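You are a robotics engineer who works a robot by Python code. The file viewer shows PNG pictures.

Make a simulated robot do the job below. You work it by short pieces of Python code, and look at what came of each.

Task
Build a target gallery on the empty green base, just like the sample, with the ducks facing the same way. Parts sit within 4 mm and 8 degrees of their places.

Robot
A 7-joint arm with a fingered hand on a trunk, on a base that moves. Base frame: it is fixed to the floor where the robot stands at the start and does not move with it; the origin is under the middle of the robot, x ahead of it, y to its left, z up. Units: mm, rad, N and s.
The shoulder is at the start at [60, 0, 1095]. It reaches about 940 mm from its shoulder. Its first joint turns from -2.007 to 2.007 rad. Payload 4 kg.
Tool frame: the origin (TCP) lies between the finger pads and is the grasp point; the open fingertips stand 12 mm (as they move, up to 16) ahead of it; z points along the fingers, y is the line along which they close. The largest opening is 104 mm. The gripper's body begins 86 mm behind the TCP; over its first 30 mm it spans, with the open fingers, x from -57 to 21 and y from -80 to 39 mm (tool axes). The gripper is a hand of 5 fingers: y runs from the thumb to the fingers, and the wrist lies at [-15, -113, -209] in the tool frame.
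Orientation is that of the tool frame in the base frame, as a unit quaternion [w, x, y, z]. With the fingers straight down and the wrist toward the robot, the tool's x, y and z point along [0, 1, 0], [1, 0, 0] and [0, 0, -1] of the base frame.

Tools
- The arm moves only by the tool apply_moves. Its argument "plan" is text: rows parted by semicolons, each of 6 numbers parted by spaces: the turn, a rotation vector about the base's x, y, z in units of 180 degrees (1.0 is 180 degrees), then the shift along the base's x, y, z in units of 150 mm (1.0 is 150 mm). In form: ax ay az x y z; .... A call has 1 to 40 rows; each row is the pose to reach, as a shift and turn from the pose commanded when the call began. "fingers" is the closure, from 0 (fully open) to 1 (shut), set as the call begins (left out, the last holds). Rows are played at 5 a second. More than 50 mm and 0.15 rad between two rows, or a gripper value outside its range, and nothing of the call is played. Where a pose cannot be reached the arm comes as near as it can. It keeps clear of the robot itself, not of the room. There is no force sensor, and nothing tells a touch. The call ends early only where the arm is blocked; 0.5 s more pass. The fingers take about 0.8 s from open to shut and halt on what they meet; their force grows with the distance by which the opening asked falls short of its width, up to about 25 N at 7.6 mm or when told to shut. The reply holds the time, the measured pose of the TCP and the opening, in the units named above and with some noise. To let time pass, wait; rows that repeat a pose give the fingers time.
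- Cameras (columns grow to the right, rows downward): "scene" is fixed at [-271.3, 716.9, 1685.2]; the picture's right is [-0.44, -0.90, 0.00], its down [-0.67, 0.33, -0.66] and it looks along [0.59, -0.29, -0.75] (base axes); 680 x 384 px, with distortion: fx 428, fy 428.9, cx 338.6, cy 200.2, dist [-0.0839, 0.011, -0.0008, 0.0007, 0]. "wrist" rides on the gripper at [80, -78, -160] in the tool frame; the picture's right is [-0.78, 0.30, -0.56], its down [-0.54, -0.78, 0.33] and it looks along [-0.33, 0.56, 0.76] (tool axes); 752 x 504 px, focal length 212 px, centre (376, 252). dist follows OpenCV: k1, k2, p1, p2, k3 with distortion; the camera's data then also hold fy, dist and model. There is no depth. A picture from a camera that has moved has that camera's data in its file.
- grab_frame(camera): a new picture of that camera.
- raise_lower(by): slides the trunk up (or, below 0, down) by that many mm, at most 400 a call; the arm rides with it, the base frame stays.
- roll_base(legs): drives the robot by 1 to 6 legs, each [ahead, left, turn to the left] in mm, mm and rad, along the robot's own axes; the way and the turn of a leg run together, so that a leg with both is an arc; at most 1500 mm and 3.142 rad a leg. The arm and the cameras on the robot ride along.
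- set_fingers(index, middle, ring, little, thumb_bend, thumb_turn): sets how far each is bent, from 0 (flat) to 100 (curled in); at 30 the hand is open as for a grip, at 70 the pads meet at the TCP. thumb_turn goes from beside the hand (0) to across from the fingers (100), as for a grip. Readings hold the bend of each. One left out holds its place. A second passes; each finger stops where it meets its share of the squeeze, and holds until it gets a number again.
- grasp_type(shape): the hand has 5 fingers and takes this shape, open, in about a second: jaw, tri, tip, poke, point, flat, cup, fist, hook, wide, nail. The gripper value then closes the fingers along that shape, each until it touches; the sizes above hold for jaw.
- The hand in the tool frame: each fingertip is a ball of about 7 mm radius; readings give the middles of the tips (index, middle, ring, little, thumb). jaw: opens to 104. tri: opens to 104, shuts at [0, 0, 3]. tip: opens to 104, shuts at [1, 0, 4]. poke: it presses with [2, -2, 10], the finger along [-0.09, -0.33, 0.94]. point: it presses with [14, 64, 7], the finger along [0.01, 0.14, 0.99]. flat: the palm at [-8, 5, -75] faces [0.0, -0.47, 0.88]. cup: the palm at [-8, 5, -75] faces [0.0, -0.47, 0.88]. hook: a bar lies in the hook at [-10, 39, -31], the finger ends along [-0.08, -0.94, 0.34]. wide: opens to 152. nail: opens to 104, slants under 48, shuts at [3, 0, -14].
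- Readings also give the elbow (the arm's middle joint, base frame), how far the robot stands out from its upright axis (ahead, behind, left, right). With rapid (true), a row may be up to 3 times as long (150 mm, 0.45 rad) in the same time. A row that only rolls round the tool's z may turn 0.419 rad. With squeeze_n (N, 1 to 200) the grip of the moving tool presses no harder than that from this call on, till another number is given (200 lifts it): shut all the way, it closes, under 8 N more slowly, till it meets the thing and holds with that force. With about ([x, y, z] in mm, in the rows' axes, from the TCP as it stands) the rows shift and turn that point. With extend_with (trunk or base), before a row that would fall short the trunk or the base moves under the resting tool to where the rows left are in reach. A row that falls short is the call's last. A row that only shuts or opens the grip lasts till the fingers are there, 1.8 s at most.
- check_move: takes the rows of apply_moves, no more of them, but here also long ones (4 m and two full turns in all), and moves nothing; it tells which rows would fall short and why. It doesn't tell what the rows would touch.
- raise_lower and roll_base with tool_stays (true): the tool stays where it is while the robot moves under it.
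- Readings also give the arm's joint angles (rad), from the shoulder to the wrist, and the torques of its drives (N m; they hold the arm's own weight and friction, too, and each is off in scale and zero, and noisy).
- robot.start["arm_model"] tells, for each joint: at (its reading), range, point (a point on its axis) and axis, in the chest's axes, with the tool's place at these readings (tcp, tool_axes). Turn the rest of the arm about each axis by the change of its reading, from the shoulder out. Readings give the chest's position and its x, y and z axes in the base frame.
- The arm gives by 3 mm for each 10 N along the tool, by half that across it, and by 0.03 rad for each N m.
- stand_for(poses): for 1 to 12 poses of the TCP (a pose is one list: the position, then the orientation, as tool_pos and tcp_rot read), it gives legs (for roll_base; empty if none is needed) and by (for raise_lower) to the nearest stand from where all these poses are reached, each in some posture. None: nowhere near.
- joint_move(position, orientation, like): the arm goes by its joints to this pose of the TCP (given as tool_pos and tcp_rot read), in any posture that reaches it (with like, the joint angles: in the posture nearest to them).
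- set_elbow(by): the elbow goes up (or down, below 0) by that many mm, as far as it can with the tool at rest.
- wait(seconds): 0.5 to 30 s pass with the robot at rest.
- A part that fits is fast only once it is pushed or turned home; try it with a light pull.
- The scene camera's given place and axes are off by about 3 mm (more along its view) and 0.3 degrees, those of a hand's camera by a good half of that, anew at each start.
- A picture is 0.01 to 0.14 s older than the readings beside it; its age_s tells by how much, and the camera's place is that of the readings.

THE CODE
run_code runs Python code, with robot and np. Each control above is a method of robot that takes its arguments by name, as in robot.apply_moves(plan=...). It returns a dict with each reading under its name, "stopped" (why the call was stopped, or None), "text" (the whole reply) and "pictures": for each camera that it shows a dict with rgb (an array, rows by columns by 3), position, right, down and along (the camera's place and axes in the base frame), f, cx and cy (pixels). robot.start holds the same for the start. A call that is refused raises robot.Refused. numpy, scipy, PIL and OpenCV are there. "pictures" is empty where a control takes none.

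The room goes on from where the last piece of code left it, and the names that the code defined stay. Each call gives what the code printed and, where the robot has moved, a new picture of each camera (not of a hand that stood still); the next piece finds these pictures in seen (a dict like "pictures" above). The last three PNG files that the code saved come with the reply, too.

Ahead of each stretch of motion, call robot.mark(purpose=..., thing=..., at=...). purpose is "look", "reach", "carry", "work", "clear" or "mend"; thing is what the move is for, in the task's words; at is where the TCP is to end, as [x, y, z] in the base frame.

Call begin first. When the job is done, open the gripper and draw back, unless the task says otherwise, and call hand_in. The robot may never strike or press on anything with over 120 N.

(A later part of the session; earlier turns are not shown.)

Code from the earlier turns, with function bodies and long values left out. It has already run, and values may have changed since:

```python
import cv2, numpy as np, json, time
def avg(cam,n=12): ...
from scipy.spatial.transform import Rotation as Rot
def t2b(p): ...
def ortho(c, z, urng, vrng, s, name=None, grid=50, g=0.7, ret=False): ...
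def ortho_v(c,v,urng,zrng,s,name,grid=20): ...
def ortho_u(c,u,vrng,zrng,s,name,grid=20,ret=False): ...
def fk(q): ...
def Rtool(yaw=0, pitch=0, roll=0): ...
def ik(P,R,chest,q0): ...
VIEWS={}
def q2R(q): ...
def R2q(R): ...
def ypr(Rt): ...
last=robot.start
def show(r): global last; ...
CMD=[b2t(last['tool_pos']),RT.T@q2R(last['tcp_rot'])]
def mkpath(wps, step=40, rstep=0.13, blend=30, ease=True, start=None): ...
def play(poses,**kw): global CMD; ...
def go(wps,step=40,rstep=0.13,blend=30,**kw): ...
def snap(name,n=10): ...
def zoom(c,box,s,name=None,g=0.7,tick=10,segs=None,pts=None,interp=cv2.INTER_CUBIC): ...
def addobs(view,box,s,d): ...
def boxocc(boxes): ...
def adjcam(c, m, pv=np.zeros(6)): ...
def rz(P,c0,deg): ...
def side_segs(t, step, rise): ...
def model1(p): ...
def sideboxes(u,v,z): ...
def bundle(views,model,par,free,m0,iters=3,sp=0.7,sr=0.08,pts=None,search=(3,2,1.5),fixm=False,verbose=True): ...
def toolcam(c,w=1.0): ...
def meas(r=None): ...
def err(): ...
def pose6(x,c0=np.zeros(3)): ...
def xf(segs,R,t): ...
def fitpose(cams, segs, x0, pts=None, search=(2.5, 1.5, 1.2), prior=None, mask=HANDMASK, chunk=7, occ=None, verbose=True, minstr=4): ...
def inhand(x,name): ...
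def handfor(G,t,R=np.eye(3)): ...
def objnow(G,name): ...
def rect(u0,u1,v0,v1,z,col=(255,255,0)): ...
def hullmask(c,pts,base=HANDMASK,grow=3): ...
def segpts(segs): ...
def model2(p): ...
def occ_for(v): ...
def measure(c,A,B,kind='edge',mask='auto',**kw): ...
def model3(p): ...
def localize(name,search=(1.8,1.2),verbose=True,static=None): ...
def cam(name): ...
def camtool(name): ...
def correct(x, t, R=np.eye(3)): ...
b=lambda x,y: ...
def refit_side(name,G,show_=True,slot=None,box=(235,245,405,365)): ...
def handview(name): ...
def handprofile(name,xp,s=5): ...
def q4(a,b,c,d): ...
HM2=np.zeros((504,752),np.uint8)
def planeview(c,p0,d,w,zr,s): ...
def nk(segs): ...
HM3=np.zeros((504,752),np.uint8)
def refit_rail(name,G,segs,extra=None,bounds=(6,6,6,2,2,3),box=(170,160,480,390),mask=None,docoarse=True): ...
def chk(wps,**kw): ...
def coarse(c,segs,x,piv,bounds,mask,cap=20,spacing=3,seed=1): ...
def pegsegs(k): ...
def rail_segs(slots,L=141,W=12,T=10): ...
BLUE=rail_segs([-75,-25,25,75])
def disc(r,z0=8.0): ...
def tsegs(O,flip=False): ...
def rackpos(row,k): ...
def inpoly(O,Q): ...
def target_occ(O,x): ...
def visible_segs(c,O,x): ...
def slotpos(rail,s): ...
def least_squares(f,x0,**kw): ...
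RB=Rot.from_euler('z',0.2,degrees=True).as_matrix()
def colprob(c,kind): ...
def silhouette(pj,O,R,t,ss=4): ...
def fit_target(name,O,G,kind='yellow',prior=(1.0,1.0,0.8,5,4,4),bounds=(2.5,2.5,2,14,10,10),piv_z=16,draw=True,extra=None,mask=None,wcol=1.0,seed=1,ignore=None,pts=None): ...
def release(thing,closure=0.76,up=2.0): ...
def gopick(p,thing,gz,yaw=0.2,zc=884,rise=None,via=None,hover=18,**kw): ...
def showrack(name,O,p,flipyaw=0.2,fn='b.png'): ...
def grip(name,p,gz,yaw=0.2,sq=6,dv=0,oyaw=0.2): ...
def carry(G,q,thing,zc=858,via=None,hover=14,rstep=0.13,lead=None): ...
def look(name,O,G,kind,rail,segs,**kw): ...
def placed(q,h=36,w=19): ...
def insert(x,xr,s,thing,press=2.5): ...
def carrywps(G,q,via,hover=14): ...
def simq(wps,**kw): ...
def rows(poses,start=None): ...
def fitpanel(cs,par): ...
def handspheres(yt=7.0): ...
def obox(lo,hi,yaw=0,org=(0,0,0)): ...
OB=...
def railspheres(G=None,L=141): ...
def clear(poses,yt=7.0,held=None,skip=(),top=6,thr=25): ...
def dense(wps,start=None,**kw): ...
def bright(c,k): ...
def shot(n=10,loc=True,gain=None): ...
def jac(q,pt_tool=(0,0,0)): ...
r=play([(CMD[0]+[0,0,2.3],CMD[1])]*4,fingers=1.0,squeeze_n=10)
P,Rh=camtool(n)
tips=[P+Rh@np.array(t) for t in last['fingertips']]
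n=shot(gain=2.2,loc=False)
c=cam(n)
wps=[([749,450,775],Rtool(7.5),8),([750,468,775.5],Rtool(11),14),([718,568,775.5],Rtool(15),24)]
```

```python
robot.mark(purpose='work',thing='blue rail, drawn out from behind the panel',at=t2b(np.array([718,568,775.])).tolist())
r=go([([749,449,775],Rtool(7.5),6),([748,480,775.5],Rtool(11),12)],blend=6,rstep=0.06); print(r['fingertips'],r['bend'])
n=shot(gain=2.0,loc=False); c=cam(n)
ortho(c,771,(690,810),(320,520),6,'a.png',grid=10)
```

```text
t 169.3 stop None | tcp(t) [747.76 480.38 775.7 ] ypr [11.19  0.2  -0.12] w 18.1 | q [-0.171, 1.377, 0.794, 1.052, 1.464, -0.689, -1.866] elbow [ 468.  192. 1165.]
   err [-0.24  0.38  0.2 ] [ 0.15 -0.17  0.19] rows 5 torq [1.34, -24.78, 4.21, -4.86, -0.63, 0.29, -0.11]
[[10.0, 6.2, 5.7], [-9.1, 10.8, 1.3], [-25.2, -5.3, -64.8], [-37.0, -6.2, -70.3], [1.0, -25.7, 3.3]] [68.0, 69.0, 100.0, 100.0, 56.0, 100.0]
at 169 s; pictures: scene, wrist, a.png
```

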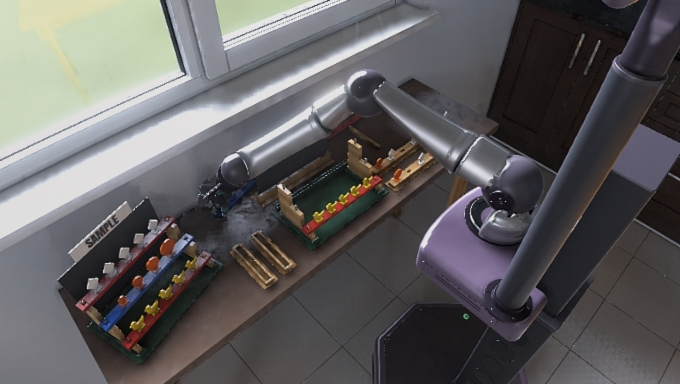

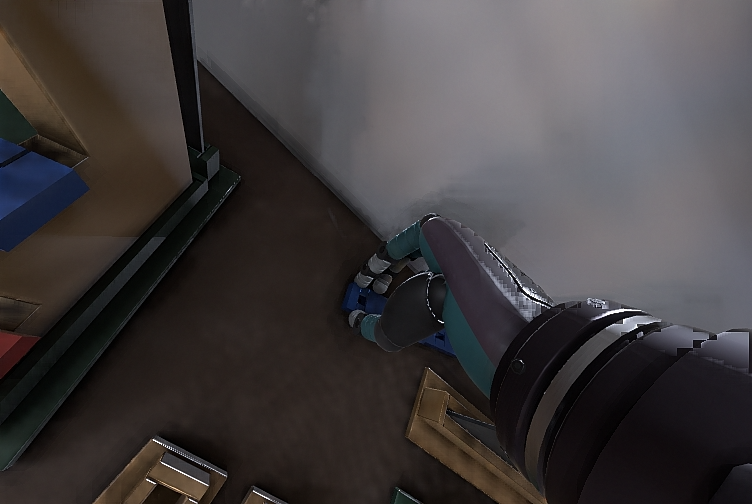

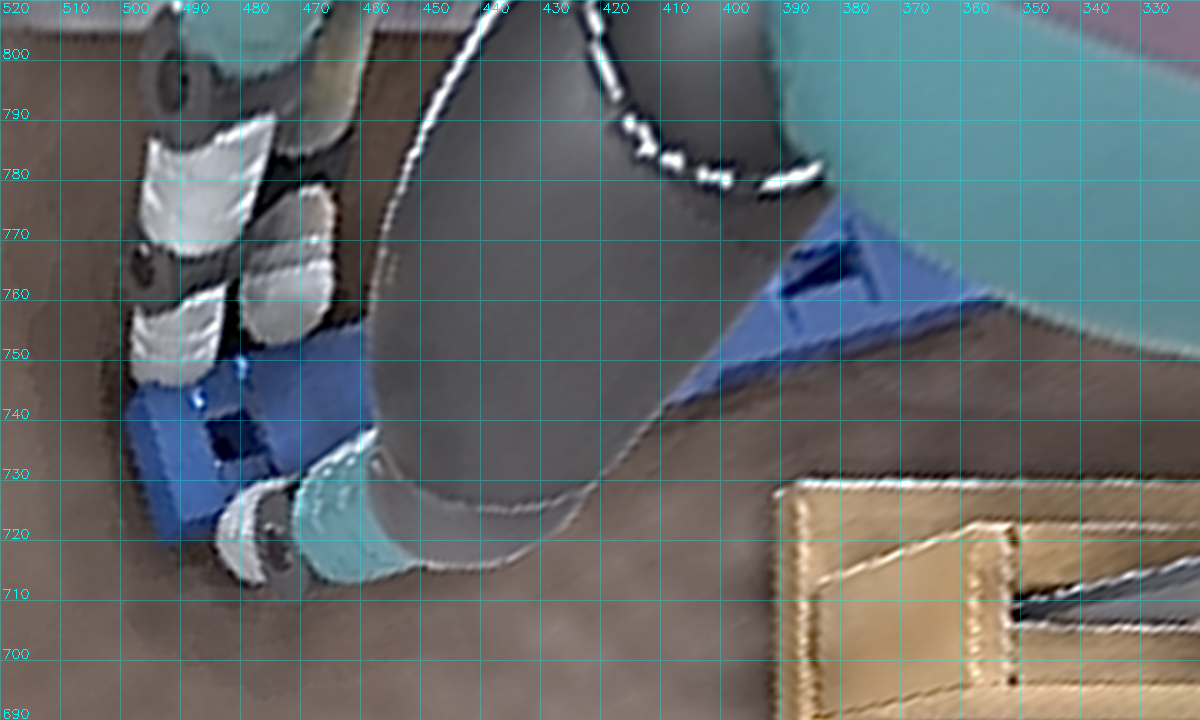

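```python
r=go([([719,568,774.6],Rtool(13),20)],rstep=0.06); print(r['fingertips'],r['bend'])
n=shot(gain=1.6,loc=False); c=cam(n)
ortho(c,770,(670,820),(380,610),5,'a.png',grid=10)
sc=avg('scene'); ortho(sc,769,(650,830),(300,620),4,'b.png',grid=20)
```

```text
t 171.1 stop None | tcp(t) [718.78 568.1  777.6 ] ypr [12.79 -0.2   0.12] w 17.0 | q [-0.358, 1.442, 0.829, 0.881, 1.508, -0.775, -1.899] elbow [ 451.  255. 1139.]
   err [-0.22  0.1   3.  ] [-0.16  0.17 -0.21] rows 6 torq [0.29, -25.99, 3.84, -4.44, -0.68, 0.48, 0.06]
[[8.0, 6.7, 5.8], [-8.7, 11.8, 1.8], [-25.2, -5.3, -64.8], [-36.3, -4.6, -70.5], [-1.4, -26.2, 2.7]] [67.0, 69.0, 100.0, 100.0, 58.0, 100.0]
at 171 s; pictures: scene, wrist, a.png, b.png
```

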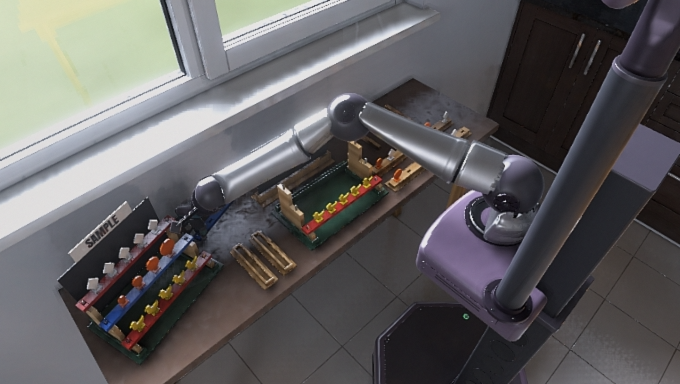

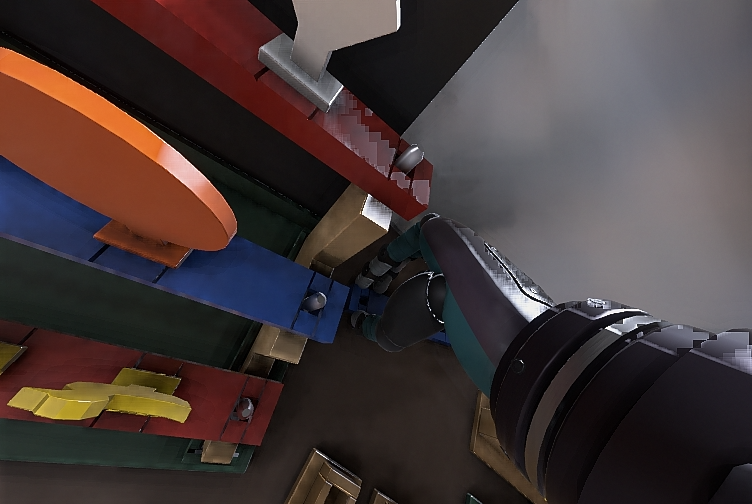

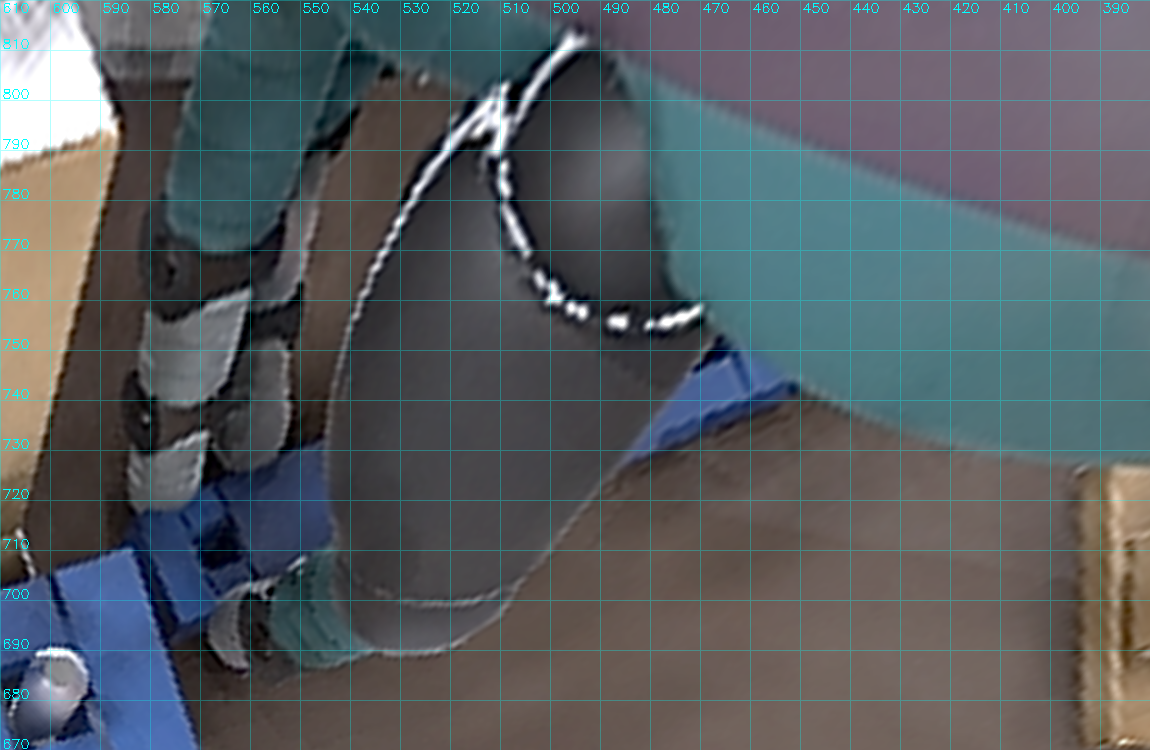

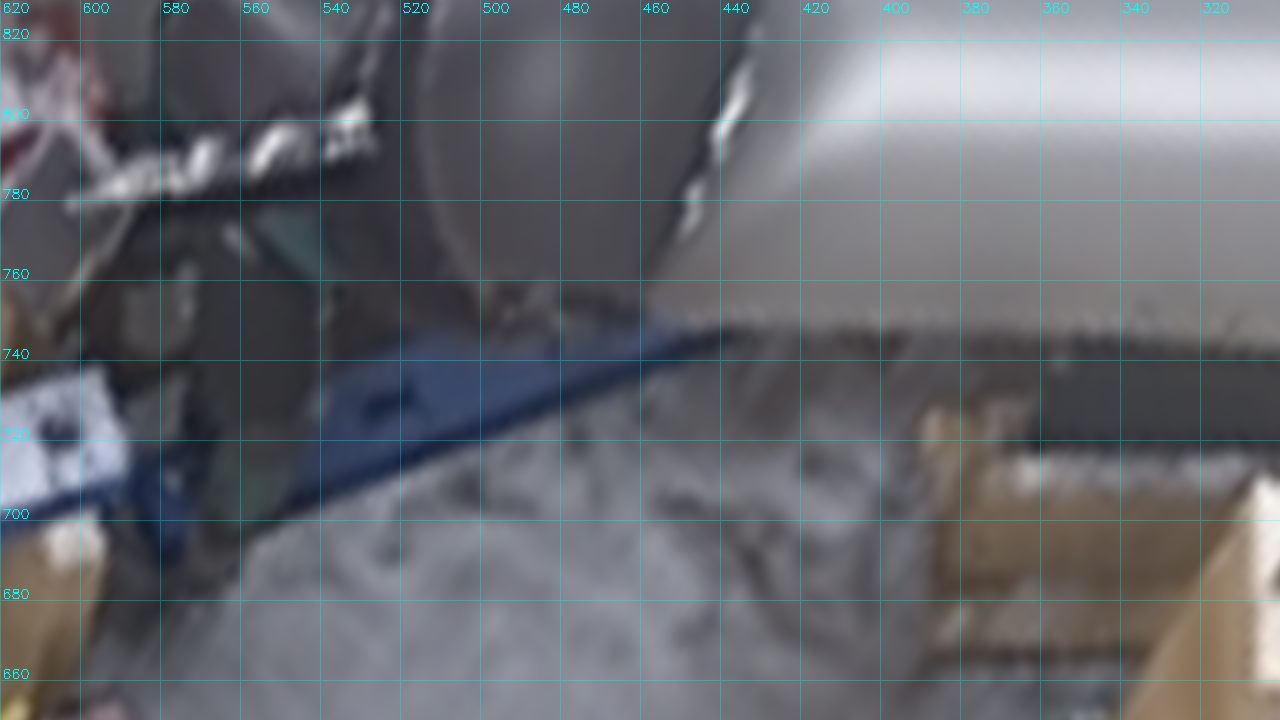

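```python
OB['wall']=obox([820,-600,0],[900,1000,2000])
psi=21.5; d=np.array([-np.sin(np.radians(psi)),np.cos(np.radians(psi)),0]); cen=np.array([711,566,0])-128*d; Pg=cen+14*d; print(cen,Pg)
wps=[(CMD[0]+[0,-2,15],None,10),(Pg+[0,0,790],Rtool(psi),35)]
clear(dense(wps,blend=10),33); clear([(Pg+[0,0,772],Rtool(psi))],27)
if chk(wps,blend=10):
    robot.mark(purpose='clear',thing='end of the blue rail',at=t2b(CMD[0]+[0,0,15]).tolist())
    r=play([(CMD[0]+[0,0,-1.5],CMD[1])],fingers=0.5); print(r['fingertips'])
    robot.mark(purpose='reach',thing='middle of the blue rail',at=t2b(Pg+[0,0,772]).tolist())
    r=go([(CMD[0]+[0,-2,16],None,10),wps[1]],blend=10); print(r['fingertips'])
    n=shot(gain=2.0,loc=False); c=cam(n)
    ortho(c,769,(670,830),(330,610),5,'a.png',grid=10)
```

```text
[757.91 446.91   0.  ] [752.78 459.93   0.  ]
    panel (9.0, 'flange', [753, 460, 790])
    wall (11.1, 'finger', [753, 460, 790])
    s_discs (15.7, 'camera', [719, 568, 778])
    panel (6.1, 'flange', [753, 460, 772])
    wall (14.9, 'finger', [753, 460, 772])
t 172.0 stop None | tcp(t) [718.15 568.81 775.2 ] ypr [12.79 -0.2   0.12] w 45.4 | q [-0.358, 1.445, 0.827, 0.881, 1.506, -0.773, -1.895] elbow [ 449.  251. 1143.]
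   err [-0.85  0.81  2.1 ] [-0.16  0.17 -0.21] rows 1 torq [0.0, -25.22, 3.64, -4.4, -0.51, 0.38, -0.04]
[[9.2, 26.5, 4.4], [-8.9, 26.9, 2.7], [-24.9, -6.8, -62.4], [-37.8, -7.3, -66.7], [-0.5, -38.9, 2.5]]
t 173.8 stop None | tcp(t) [750.98 458.51 789.6 ] ypr [21.61 -0.2  -0.16] w 52.2 | q [-0.059, 1.36, 0.857, 1.105, 1.532, -0.595, -2.143] elbow [ 471.  153. 1168.]
   err [-1.8  -1.42 -0.4 ] [0.07 0.25 0.11] rows 6 torq [1.02, -24.16, 4.89, -3.64, -0.35, 0.55, -0.04]
[[9.0, 33.5, 4.3], [-9.3, 32.9, 4.3], [-24.9, -7.2, -54.7], [-35.8, -8.2, -61.4], [-0.3, -35.6, 2.9]]
at 174 s; pictures: scene, wrist, a.png
```

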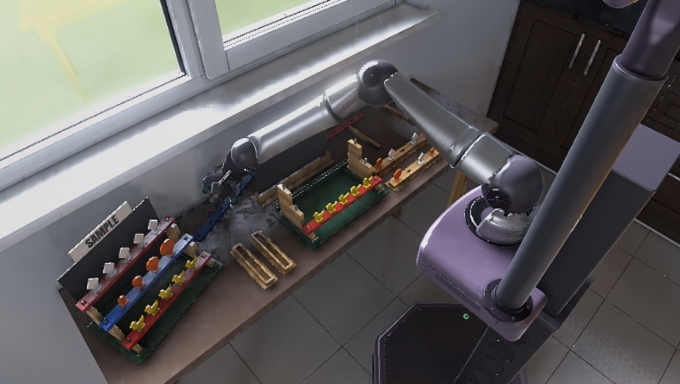

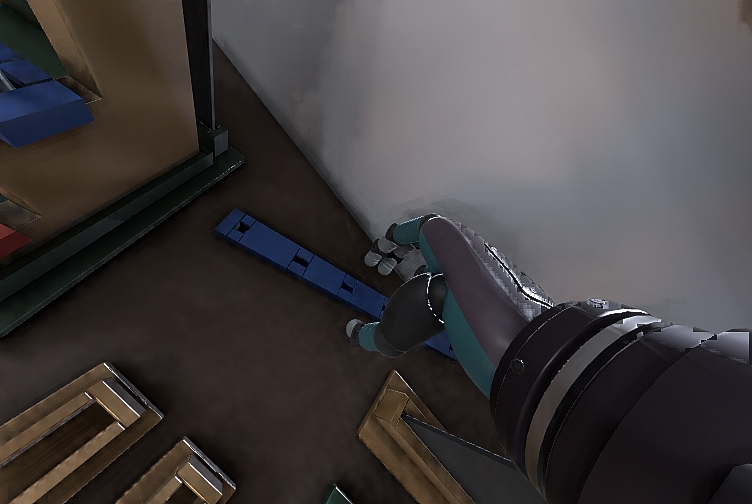

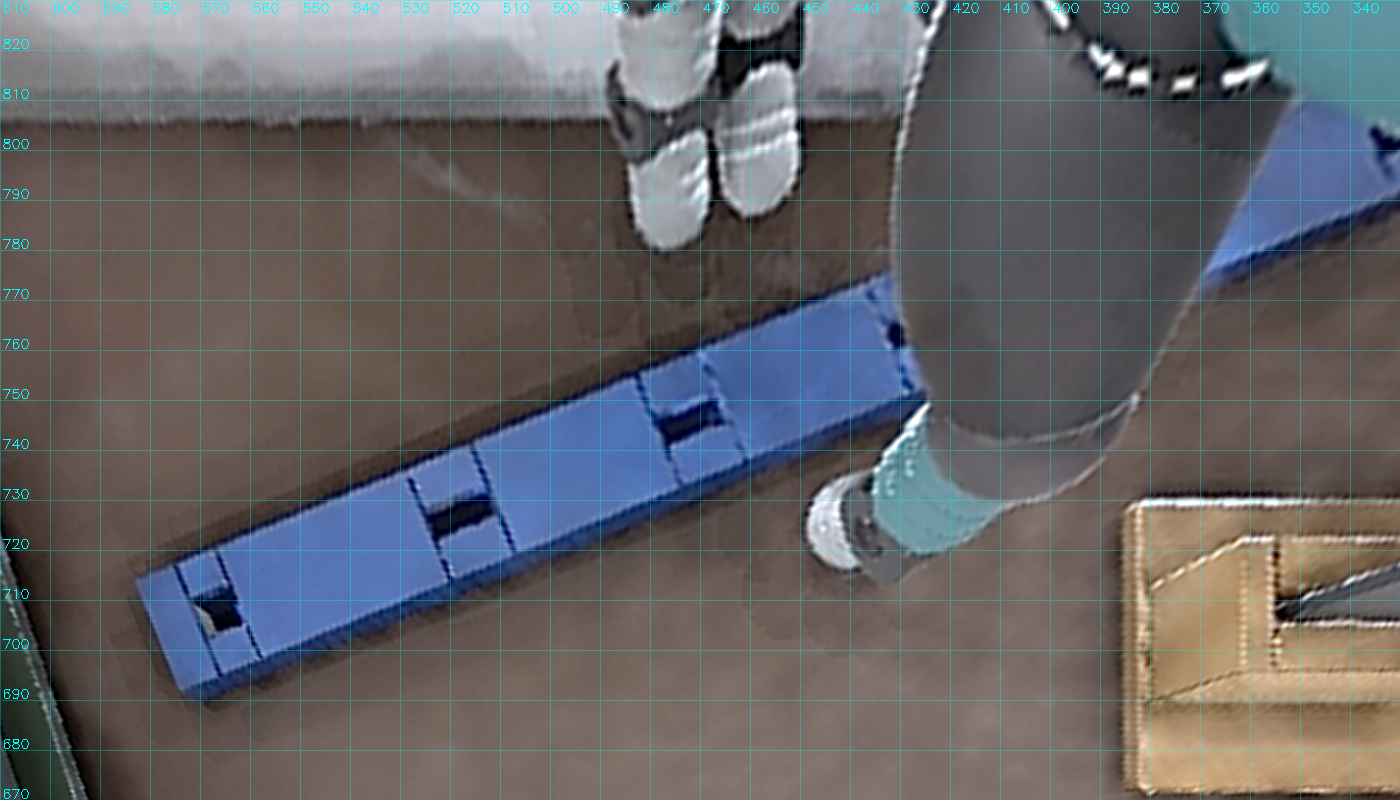

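```python
xb4=fitpose([c],BLUE,[755.5,448.5,769,0,0,21.8],search=(2.5,1.2,1),prior=[3,3,3,0.2,0.3,1.],mask=HM2,minstr=2.5)
Rr_,t_=pose6(xb4); print('right end corners',Rr_@[12,-141,0]+t_,Rr_@[-12,-141,0]+t_)
P,Rh=camtool(n); print('tcp in rail frame',Rr_.T@(P-t_))
psi=xb4[5]; Pg=t_+Rr_@[0.8,20,0]; Pg[2]=772.5; print(Pg); clear([(Pg,Rtool(psi))],27)
Gc=(Rtool(psi).T@Rr_,Rtool(psi).T@(t_-Pg))
ex=[(Pg+[-5,2,30],None),([722,476,845],Rtool(23)),([698,474,900],Rtool(24)),([692,470,985],Rtool(24)),([620,395,985],Rtool(12)),([548,250,950],Rtool(0)),([547,245,885],Rtool(0))]
print('exit'); clear(dense(ex,start=(Pg,Rtool(psi)),blend=25),19,railspheres(Gc),top=10,thr=30)
```

```text
fit [756.4  448.49 767.77  -0.01  -0.41  22.15] sd [0.11 0.09 0.25 0.13 0.25 0.06] n [101] rms 0.61
right end corners [820.67 322.41 768.07] [798.44 313.37 767.9 ]
tcp in rail frame [-0.97 11.33 22.2 ]
[749.6  467.31 772.5 ]
    panel (13.1, 'flange', [750, 467, 772])
    wall (18.1, 'finger', [750, 467, 772])
exit
    wall (0.3, 'held', [749, 468, 775])
    sideL (8.6, 'held', [547, 246, 894])
    sideR (8.6, 'held', [547, 246, 894])
    pegL1 (9.9, 'held', [547, 245, 885])
    pegR1 (10.2, 'held', [547, 245, 885])
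    panel (13.6, 'flange', [749, 468, 775])
    sill (15.0, 'palm', [697, 473, 914])
    s_blue (17.0, 'held', [709, 475, 874])
    s_top (20.7, 'held', [719, 475, 852])
    s_base (24.7, 'held', [743, 470, 804])
at 174 s; pictures: none, as the robot has not moved
```

```python
tg=Pg+[1.0,0.5,0]
r=go([(np.r_[tg[:2],785],Rtool(psi),8),(np.r_[tg[:2],770.2],None,5)],blend=2,fingers=0.62)
P,Rh=meas(); print(r['fingertips'],r['bend'],'tcp in rail frame',Rr_.T@(P-t_))
```

```text
t 175.9 stop None | tcp(t) [748.91 467.6  772.8 ] ypr [22.02 -0.15 -0.05] w 38.6 | q [-0.087, 1.395, 0.84, 1.079, 1.506, -0.578, -2.122] elbow [ 472.  162. 1156.]
   err [-1.69 -0.21  2.6 ] [-0.01  0.16 -0.13] rows 6 torq [-0.2, -21.92, 3.54, -2.17, -0.18, 0.33, 0.01]
[[8.9, 27.2, 4.2], [-9.4, 27.0, 3.9], [-24.9, -7.2, -54.7], [-35.8, -8.2, -61.4], [-0.1, -28.1, 2.1]] [55.0, 55.0, 95.0, 96.0, 55.0, 100.0] tcp in rail frame [ 0.31 20.52  5.06]
at 176 s; pictures: scene, wrist
```

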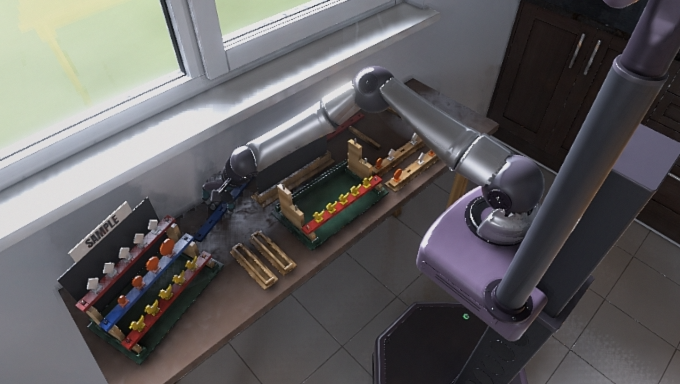

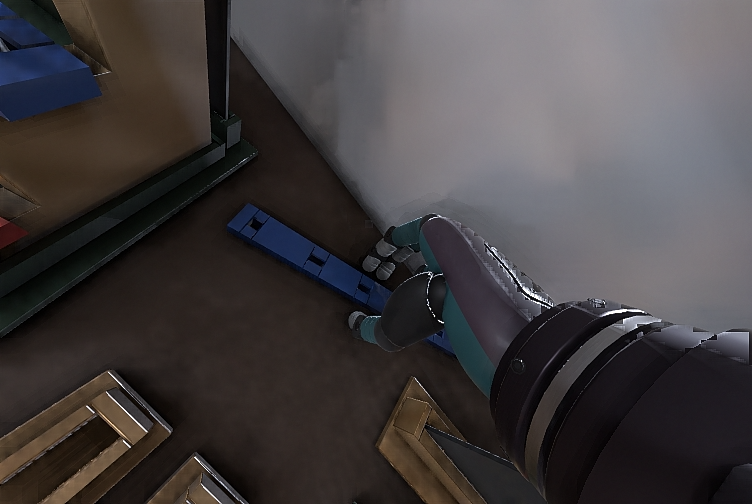

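```python
r=play([(CMD[0],CMD[1])],fingers=1.0,squeeze_n=10); print(r['fingertips'],r['bend'])
n=shot(gain=2.0,loc=False); c=cam(n)
xb5=fitpose([c],BLUE,xb4,search=(2.5,1.2,1),prior=[3,3,1,1,2,1.],mask=HM3,minstr=2.5); G=inhand(xb5,n)
print('tips on rail',[(G[0].T@(np.array(p)-G[1])).round(1).tolist() for p in np.array(last['fingertips'])[[0,1,4]]])
zoom(c,(210,180,480,390),5,'a.png',segs=nk(xf(BLUE,*pose6(xb5))),g=0.7)
```

```text
t 176.8 stop None | tcp(t) [748.66 467.78 772.3 ] ypr [22.02 -0.51 -0.26] w 20.8 | q [-0.087, 1.396, 0.845, 1.075, 1.518, -0.583, -2.136] elbow [ 473.  163. 1156.]
   err [-1.94 -0.03  2.1 ] [ 0.05  0.57 -0.13] rows 1 torq [0.6, -20.84, 3.52, -3.59, -0.37, 0.25, -0.08]
[[9.3, 16.4, 2.8], [-8.9, 18.3, 4.0], [-24.9, -7.2, -54.7], [-35.8, -8.2, -61.4], [-0.5, -21.8, 4.0]] [62.0, 62.0, 95.0, 96.0, 61.0, 100.0]
fit [756.14 448.   768.49   0.52  -2.28  22.28] sd [0.16 0.11 0.32 0.25 0.87 0.1 ] n [52] rms 0.97
tips on rail [[17.0, 30.6, 0.3], [18.7, 12.4, -1.1], [-21.3, 21.0, 0.9]]
at 177 s; pictures: scene, wrist, a.png
```

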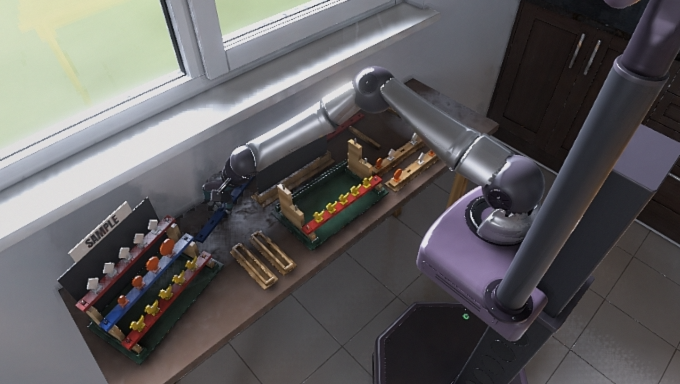

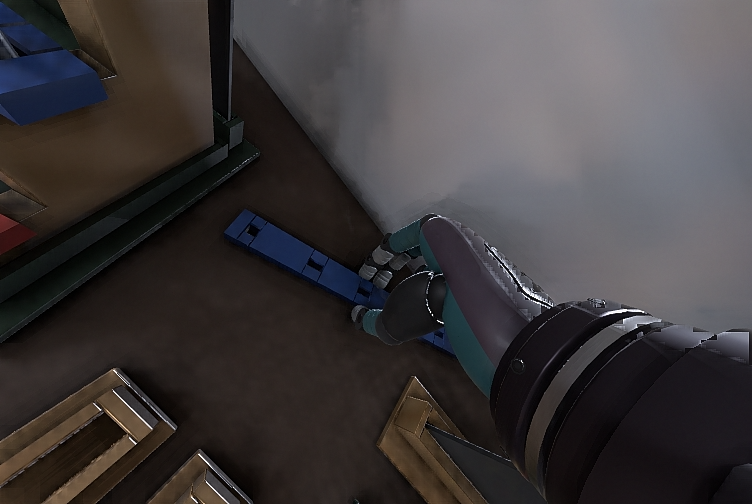

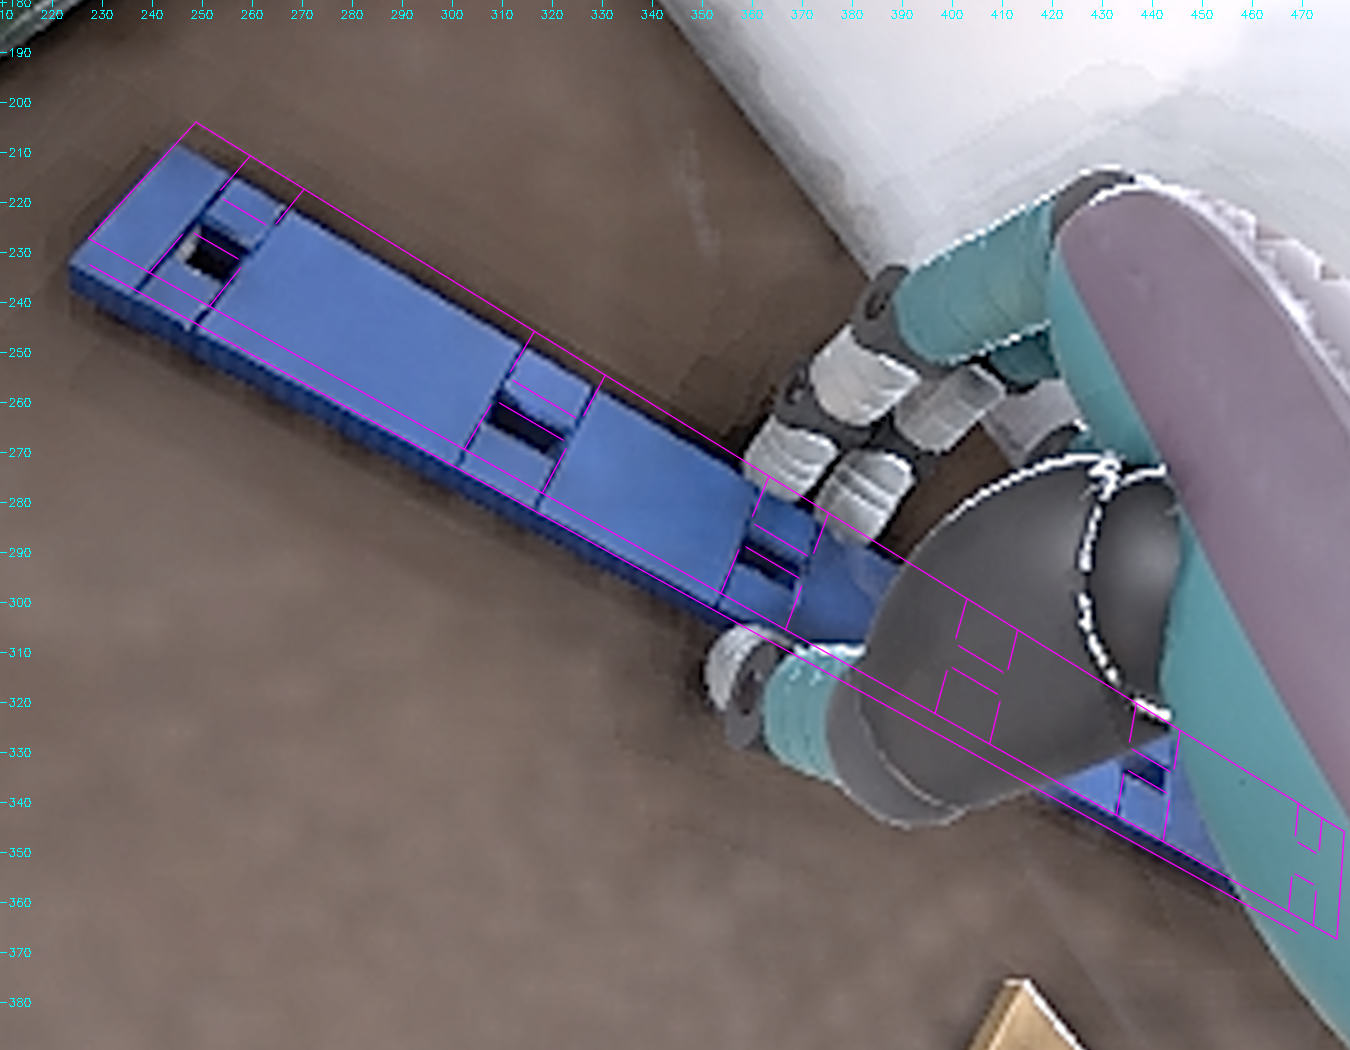

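```python
robot.mark(purpose='carry',thing='blue rail to the middle steps',at=t2b(np.array([547,245,856.])).tolist())
P0,R0=CMD[0].copy(),CMD[1].copy()
r=play([(P0+d_,Rtool(psi-k_)) for d_,k_ in [([-0.7,0,2],0.3),([-1.5,0,3.5],0.6),([-2.5,0.5,5],0.9),([-4,1,8],1.0),([-6,2,14],1.0),([-9,3,22],1.0),([-12,4,32],1.0)]]); print(r['fingertips'],r['bend'])
n=shot(gain=1.8,loc=False)
_l=localize
def refit_rail(name,G,segs,extra=None,bounds=(6,6,6,2,2,3),box=(170,160,480,390),mask=None,docoarse=True,loc=True):
    mask=HM3 if mask is None else mask
    x=objnow(G,name); VIEWS[name]['mask']=hullmask(cam(name),segpts(xf(segs,*pose6(x))),grow=8); c=localize(name) if loc else cam(name); x0=objnow(G,name)
    x=coarse(c,segs,x0,camtool(name)[0]-[0,0,4],bounds,mask,cap=12) if docoarse else x0
    x=fitpose([c],segs,x,search=(1.3,1.0),prior=[3,3,1.5,3,3,3],mask=mask,minstr=2.5); R,t=pose6(x); g=inhand(x,name)
    print('change in hand',np.degrees(Rot.from_matrix(R@pose6(x0)[0].T).as_rotvec()),x[:3]-x0[:3],'holes (top)',R@[0,128,0]+t,R@[0,-128,0]+t,'cross tilt',np.degrees(np.arcsin(R[2,0])).round(1))
    print('tips on rail',[(g[0].T@(np.array(p)-g[1])).round(1).tolist() for p in np.array(last['fingertips'])[[0,1,4]]])
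    zoom(c,box,5,'a.png',segs=nk(xf(segs,R,t))+(extra or []),g=0.6)
    return x,g
x,G=refit_rail(n,G,BLUE,loc=False)
```

```text
t 179.5 stop None | tcp(t) [738.02 470.26 801.6 ] ypr [21.25  0.05  0.1 ] w 16.4 | q [-0.075, 1.318, 0.85, 1.155, 1.508, -0.614, -2.07] elbow [ 465.  157. 1182.]
   err [-0.58 -1.55 -0.6 ] [-0.08 -0.08  0.1 ] rows 7 torq [0.98, -25.31, 5.34, -4.72, -0.48, 0.44, -0.04]
[[8.8, 14.6, 4.1], [-8.6, 15.1, 3.4], [-24.6, -5.4, -65.3], [-36.7, -6.0, -70.1], [0.4, -18.8, 3.1]] [64.0, 64.0, 100.0, 100.0, 62.0, 100.0]
fit [743.25 449.84 795.6    4.53   2.09  22.59] sd [0.1  0.08 0.21 0.16 0.4  0.08] n [98] rms 0.51
change in hand [3.21 5.62 1.2 ] [-1.77 -0.59 -2.22] holes (top) [694.33 567.64 806.36] [792.16 332.05 784.83] cross tilt -1.1
tips on rail [[17.6, 29.8, -0.3], [17.6, 12.5, 1.9], [-16.0, 22.2, 0.7]]
at 179 s; pictures: scene, wrist, a.png
```

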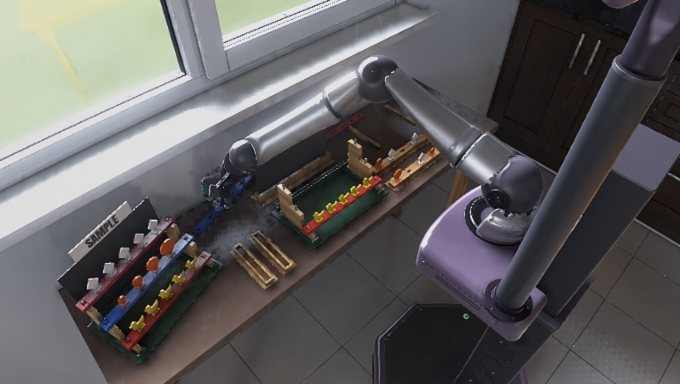

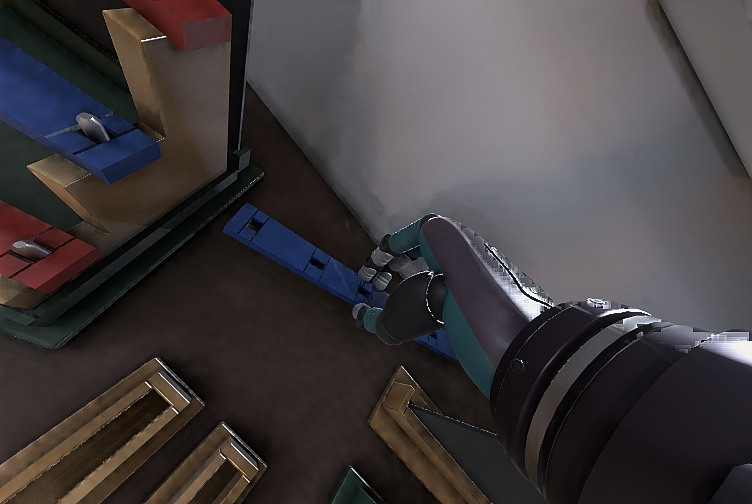

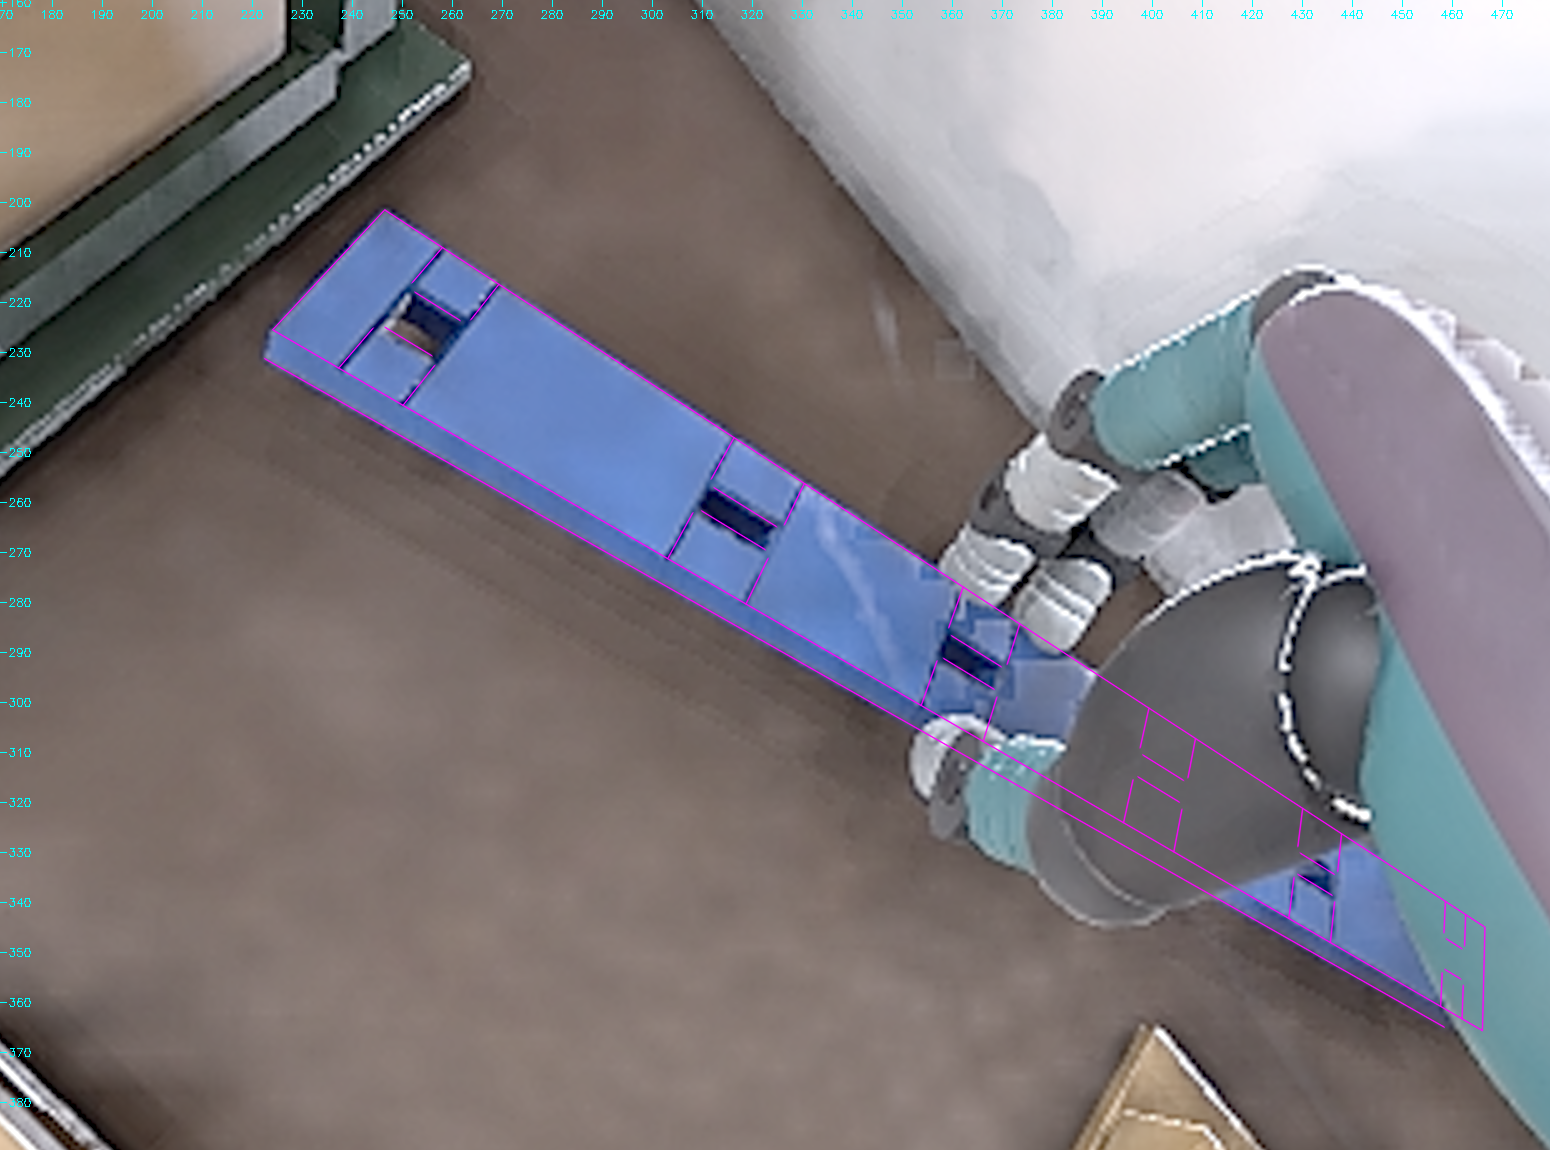

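```python
for k in ['w20','w21','w22','w23','w24']:
    r=VIEWS[k]['r']; print(k,r['t'],r['grip_width'],[r['fingertips'][i] for i in (0,1,4)])
zoom(cam('w22'),(300,220,470,380),7,'b.png',g=0.6)
n2=shot(gain=1.8,loc=False); x2,G2=refit_rail(n2,G,BLUE,loc=False,docoarse=False,box=(300,220,470,380))
zoom(cam(n2),(300,220,470,380),7,'a.png',g=0.6)
```

```text
w20 50.8 18.1 [[9.0, 17.7, 5.5], [-9.2, 17.0, 5.3], [0.1, -20.2, 3.1]]
w21 52.7 16.7 [[10.3, 15.2, 5.2], [-8.0, 15.1, 4.9], [0.0, -19.0, 2.9]]
w22 59.3 17.0 [[10.3, 15.2, 5.2], [-8.0, 15.1, 4.9], [1.1, -18.9, 3.3]]
w23 60.4 17.0 [[10.3, 15.2, 5.2], [-8.0, 15.1, 4.9], [1.1, -18.9, 3.3]]
w24 62.1 16.0 [[10.4, 13.4, 5.4], [-9.0, 14.9, 4.3], [-0.1, -19.6, 2.3]]
fit [743.24 449.84 795.61   4.53   2.08  22.58] sd [0.1  0.08 0.21 0.16 0.4  0.08] n [98] rms 0.51
change in hand [-0.   -0.01 -0.  ] [-0.01 -0.    0.02] holes (top) [694.33 567.64 806.36] [792.15 332.04 784.86] cross tilt -1.1
tips on rail [[17.6, 29.8, -0.3], [17.6, 12.5, 1.9], [-16.0, 22.2, 0.7]]
at 179 s; pictures: b.png, a.png
```

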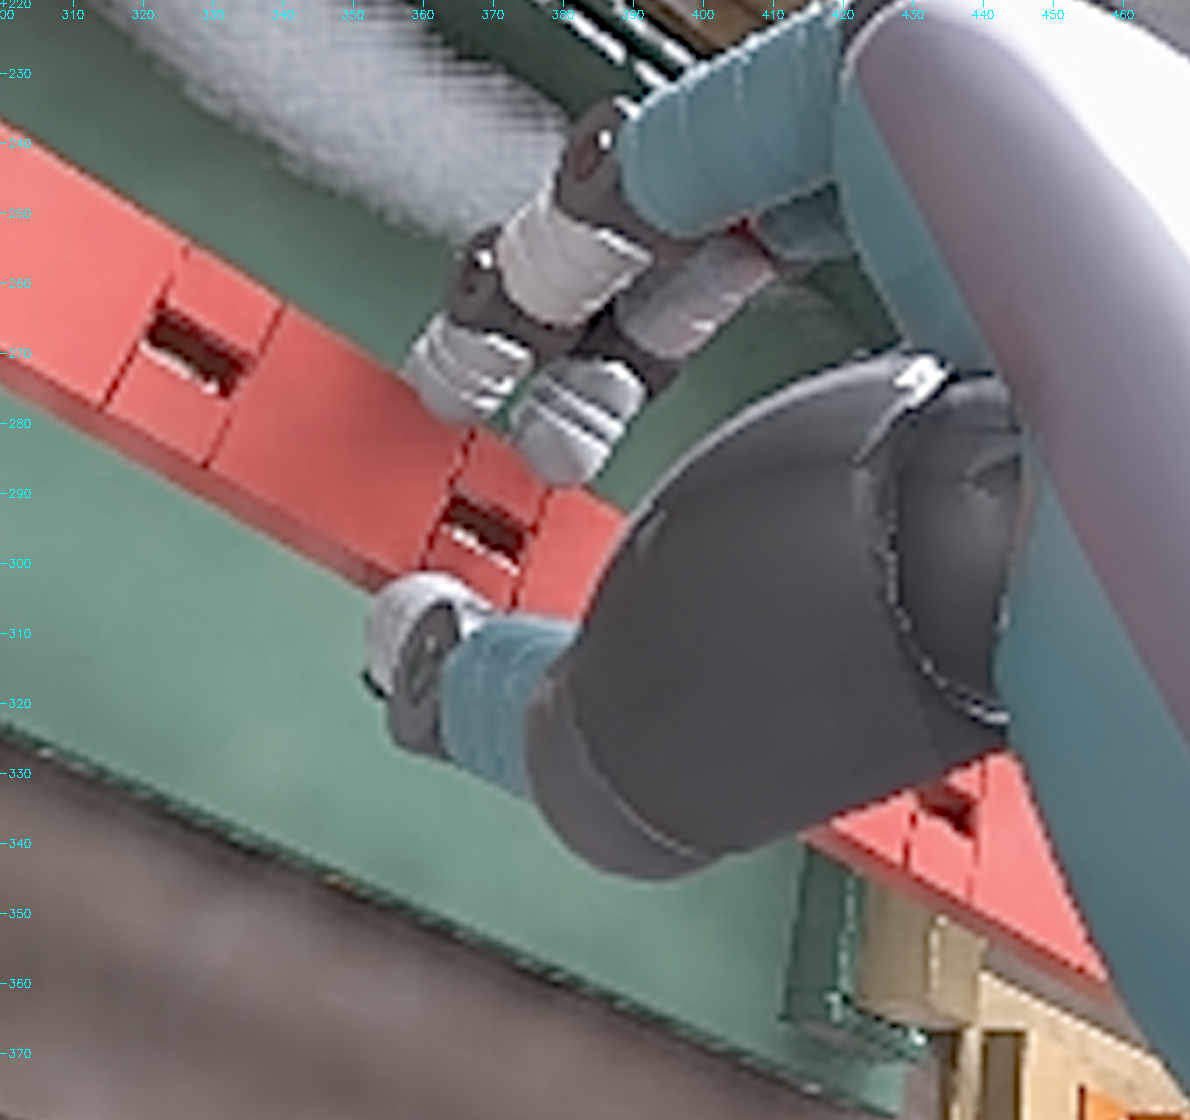

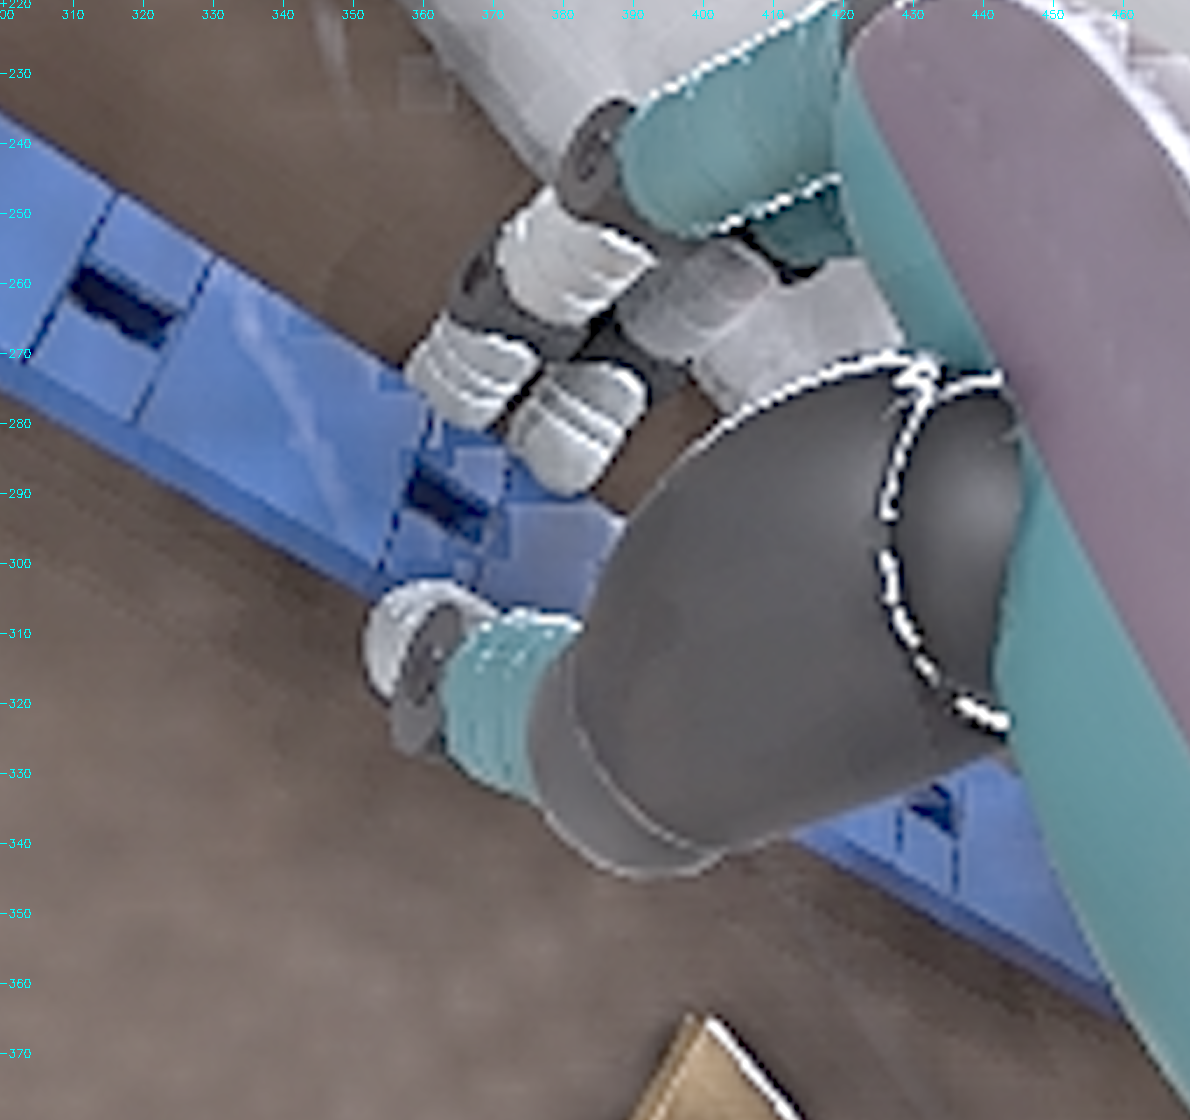

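```python
Rz=lambda a: Rot.from_euler('z',a,degrees=True).as_matrix()
G=G2
up=[handfor(G,[730,455,840],Rz(24))+(22,),handfor(G,[709,453,895],Rz(25))+(28,),handfor(G,[700,450,981],Rz(25))+(28,)]
rest=[handfor(G,[620,380,981],Rz(12)),handfor(G,[545,226,950],RB),handfor(G,[546.3,225.2,872],RB)+(16,)]
print([w[0].round() for w in up+rest])
clear(dense(up+rest,blend=25),17,railspheres(G),top=10,thr=30); print(chk(up+rest,blend=25))
```

```text
[array([724., 476., 844.]), array([702., 474., 899.]), array([693., 471., 985.]), array([618., 402., 985.]), array([548., 248., 954.]), array([549., 247., 876.])]
    pegL1 (1.8, 'held', [549, 247, 876])
    pegR1 (2.0, 'held', [549, 247, 876])
    sideR (8.3, 'held', [549, 247, 876])
    sideL (9.1, 'held', [549, 247, 876])
    wall (12.5, 'held', [738, 472, 805])
    panel (15.1, 'held', [680, 458, 985])
    sill (15.5, 'palm', [701, 473, 912])
    s_blue (19.9, 'held', [713, 475, 872])
    sideL1 (20.5, 'held', [549, 247, 876])
    sideR1 (20.5, 'held', [549, 247, 876])
True
at 179 s; pictures: scene, wrist
```

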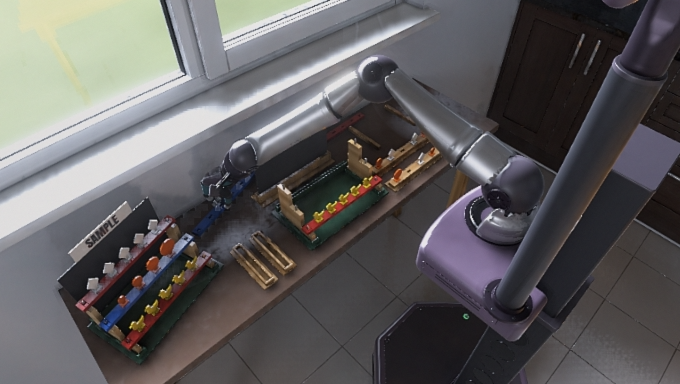

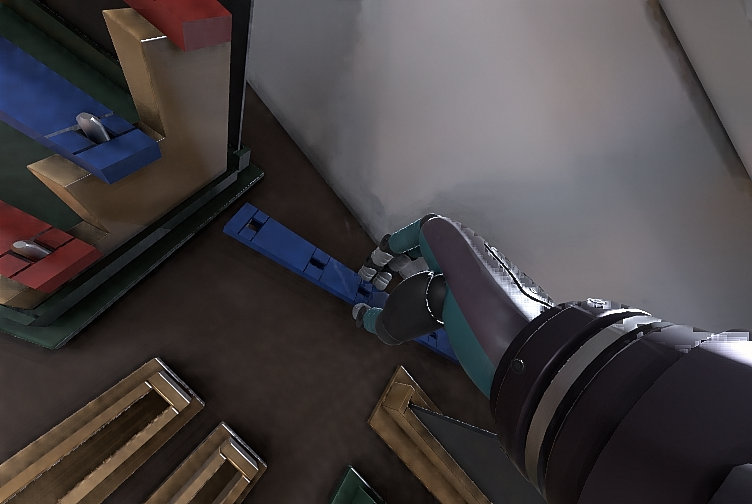

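```python
up=[handfor(G,[729,455,840],Rz(24))+(22,),handfor(G,[706,452,893],Rz(25))+(26,),handfor(G,[698,450,981],Rz(25))+(28,)]
clear(dense(up,blend=25),17,railspheres(G),top=5,thr=30)
r=go(up,blend=25); print(r['fingertips'],r['bend'])
n=shot(loc=False); x,G=refit_rail(n,G,BLUE,loc=False)
```

```text
wall (12.6, 'held', [738, 472, 805])
    panel (16.2, 'held', [693, 471, 964])
    sill (16.8, 'held', [691, 471, 985])
    s_blue (19.7, 'held', [711, 474, 871])
    s_top (23.8, 'held', [723, 475, 844])
t 181.7 stop None | tcp(t) [689.68 470.34 989.  ] ypr [23.76  1.13  4.91] w 16.4 | q [0.002, 0.956, 1.021, 1.346, 1.724, -0.85, -2.222] elbow [ 417.  128. 1297.]
   err [-1.61 -0.44  3.79] [-0.12  0.13  0.06] rows 9 torq [0.48, -21.77, 5.44, -6.11, -0.66, 0.45, -0.05]
[[8.8, 14.6, 4.1], [-8.6, 15.1, 3.4], [-24.6, -5.4, -65.3], [-36.7, -6.0, -70.1], [0.4, -18.8, 3.1]] [64.0, 64.0, 100.0, 100.0, 62.0, 100.0]
fit [696.61 449.66 983.75   1.95   0.14  25.12] sd [0.1  0.07 0.19 0.13 0.38 0.07] n [98] rms 0.41
change in hand [1.97 0.42 0.05] [-0.01  0.01 -0.78] holes (top) [642.29 565.49 988.03] [750.92 333.83 979.47] cross tilt 0.3
tips on rail [[17.6, 29.7, -0.7], [17.7, 12.5, 2.1], [-16.0, 22.3, 0.8]]
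at 182 s; pictures: scene, wrist, a.png
```

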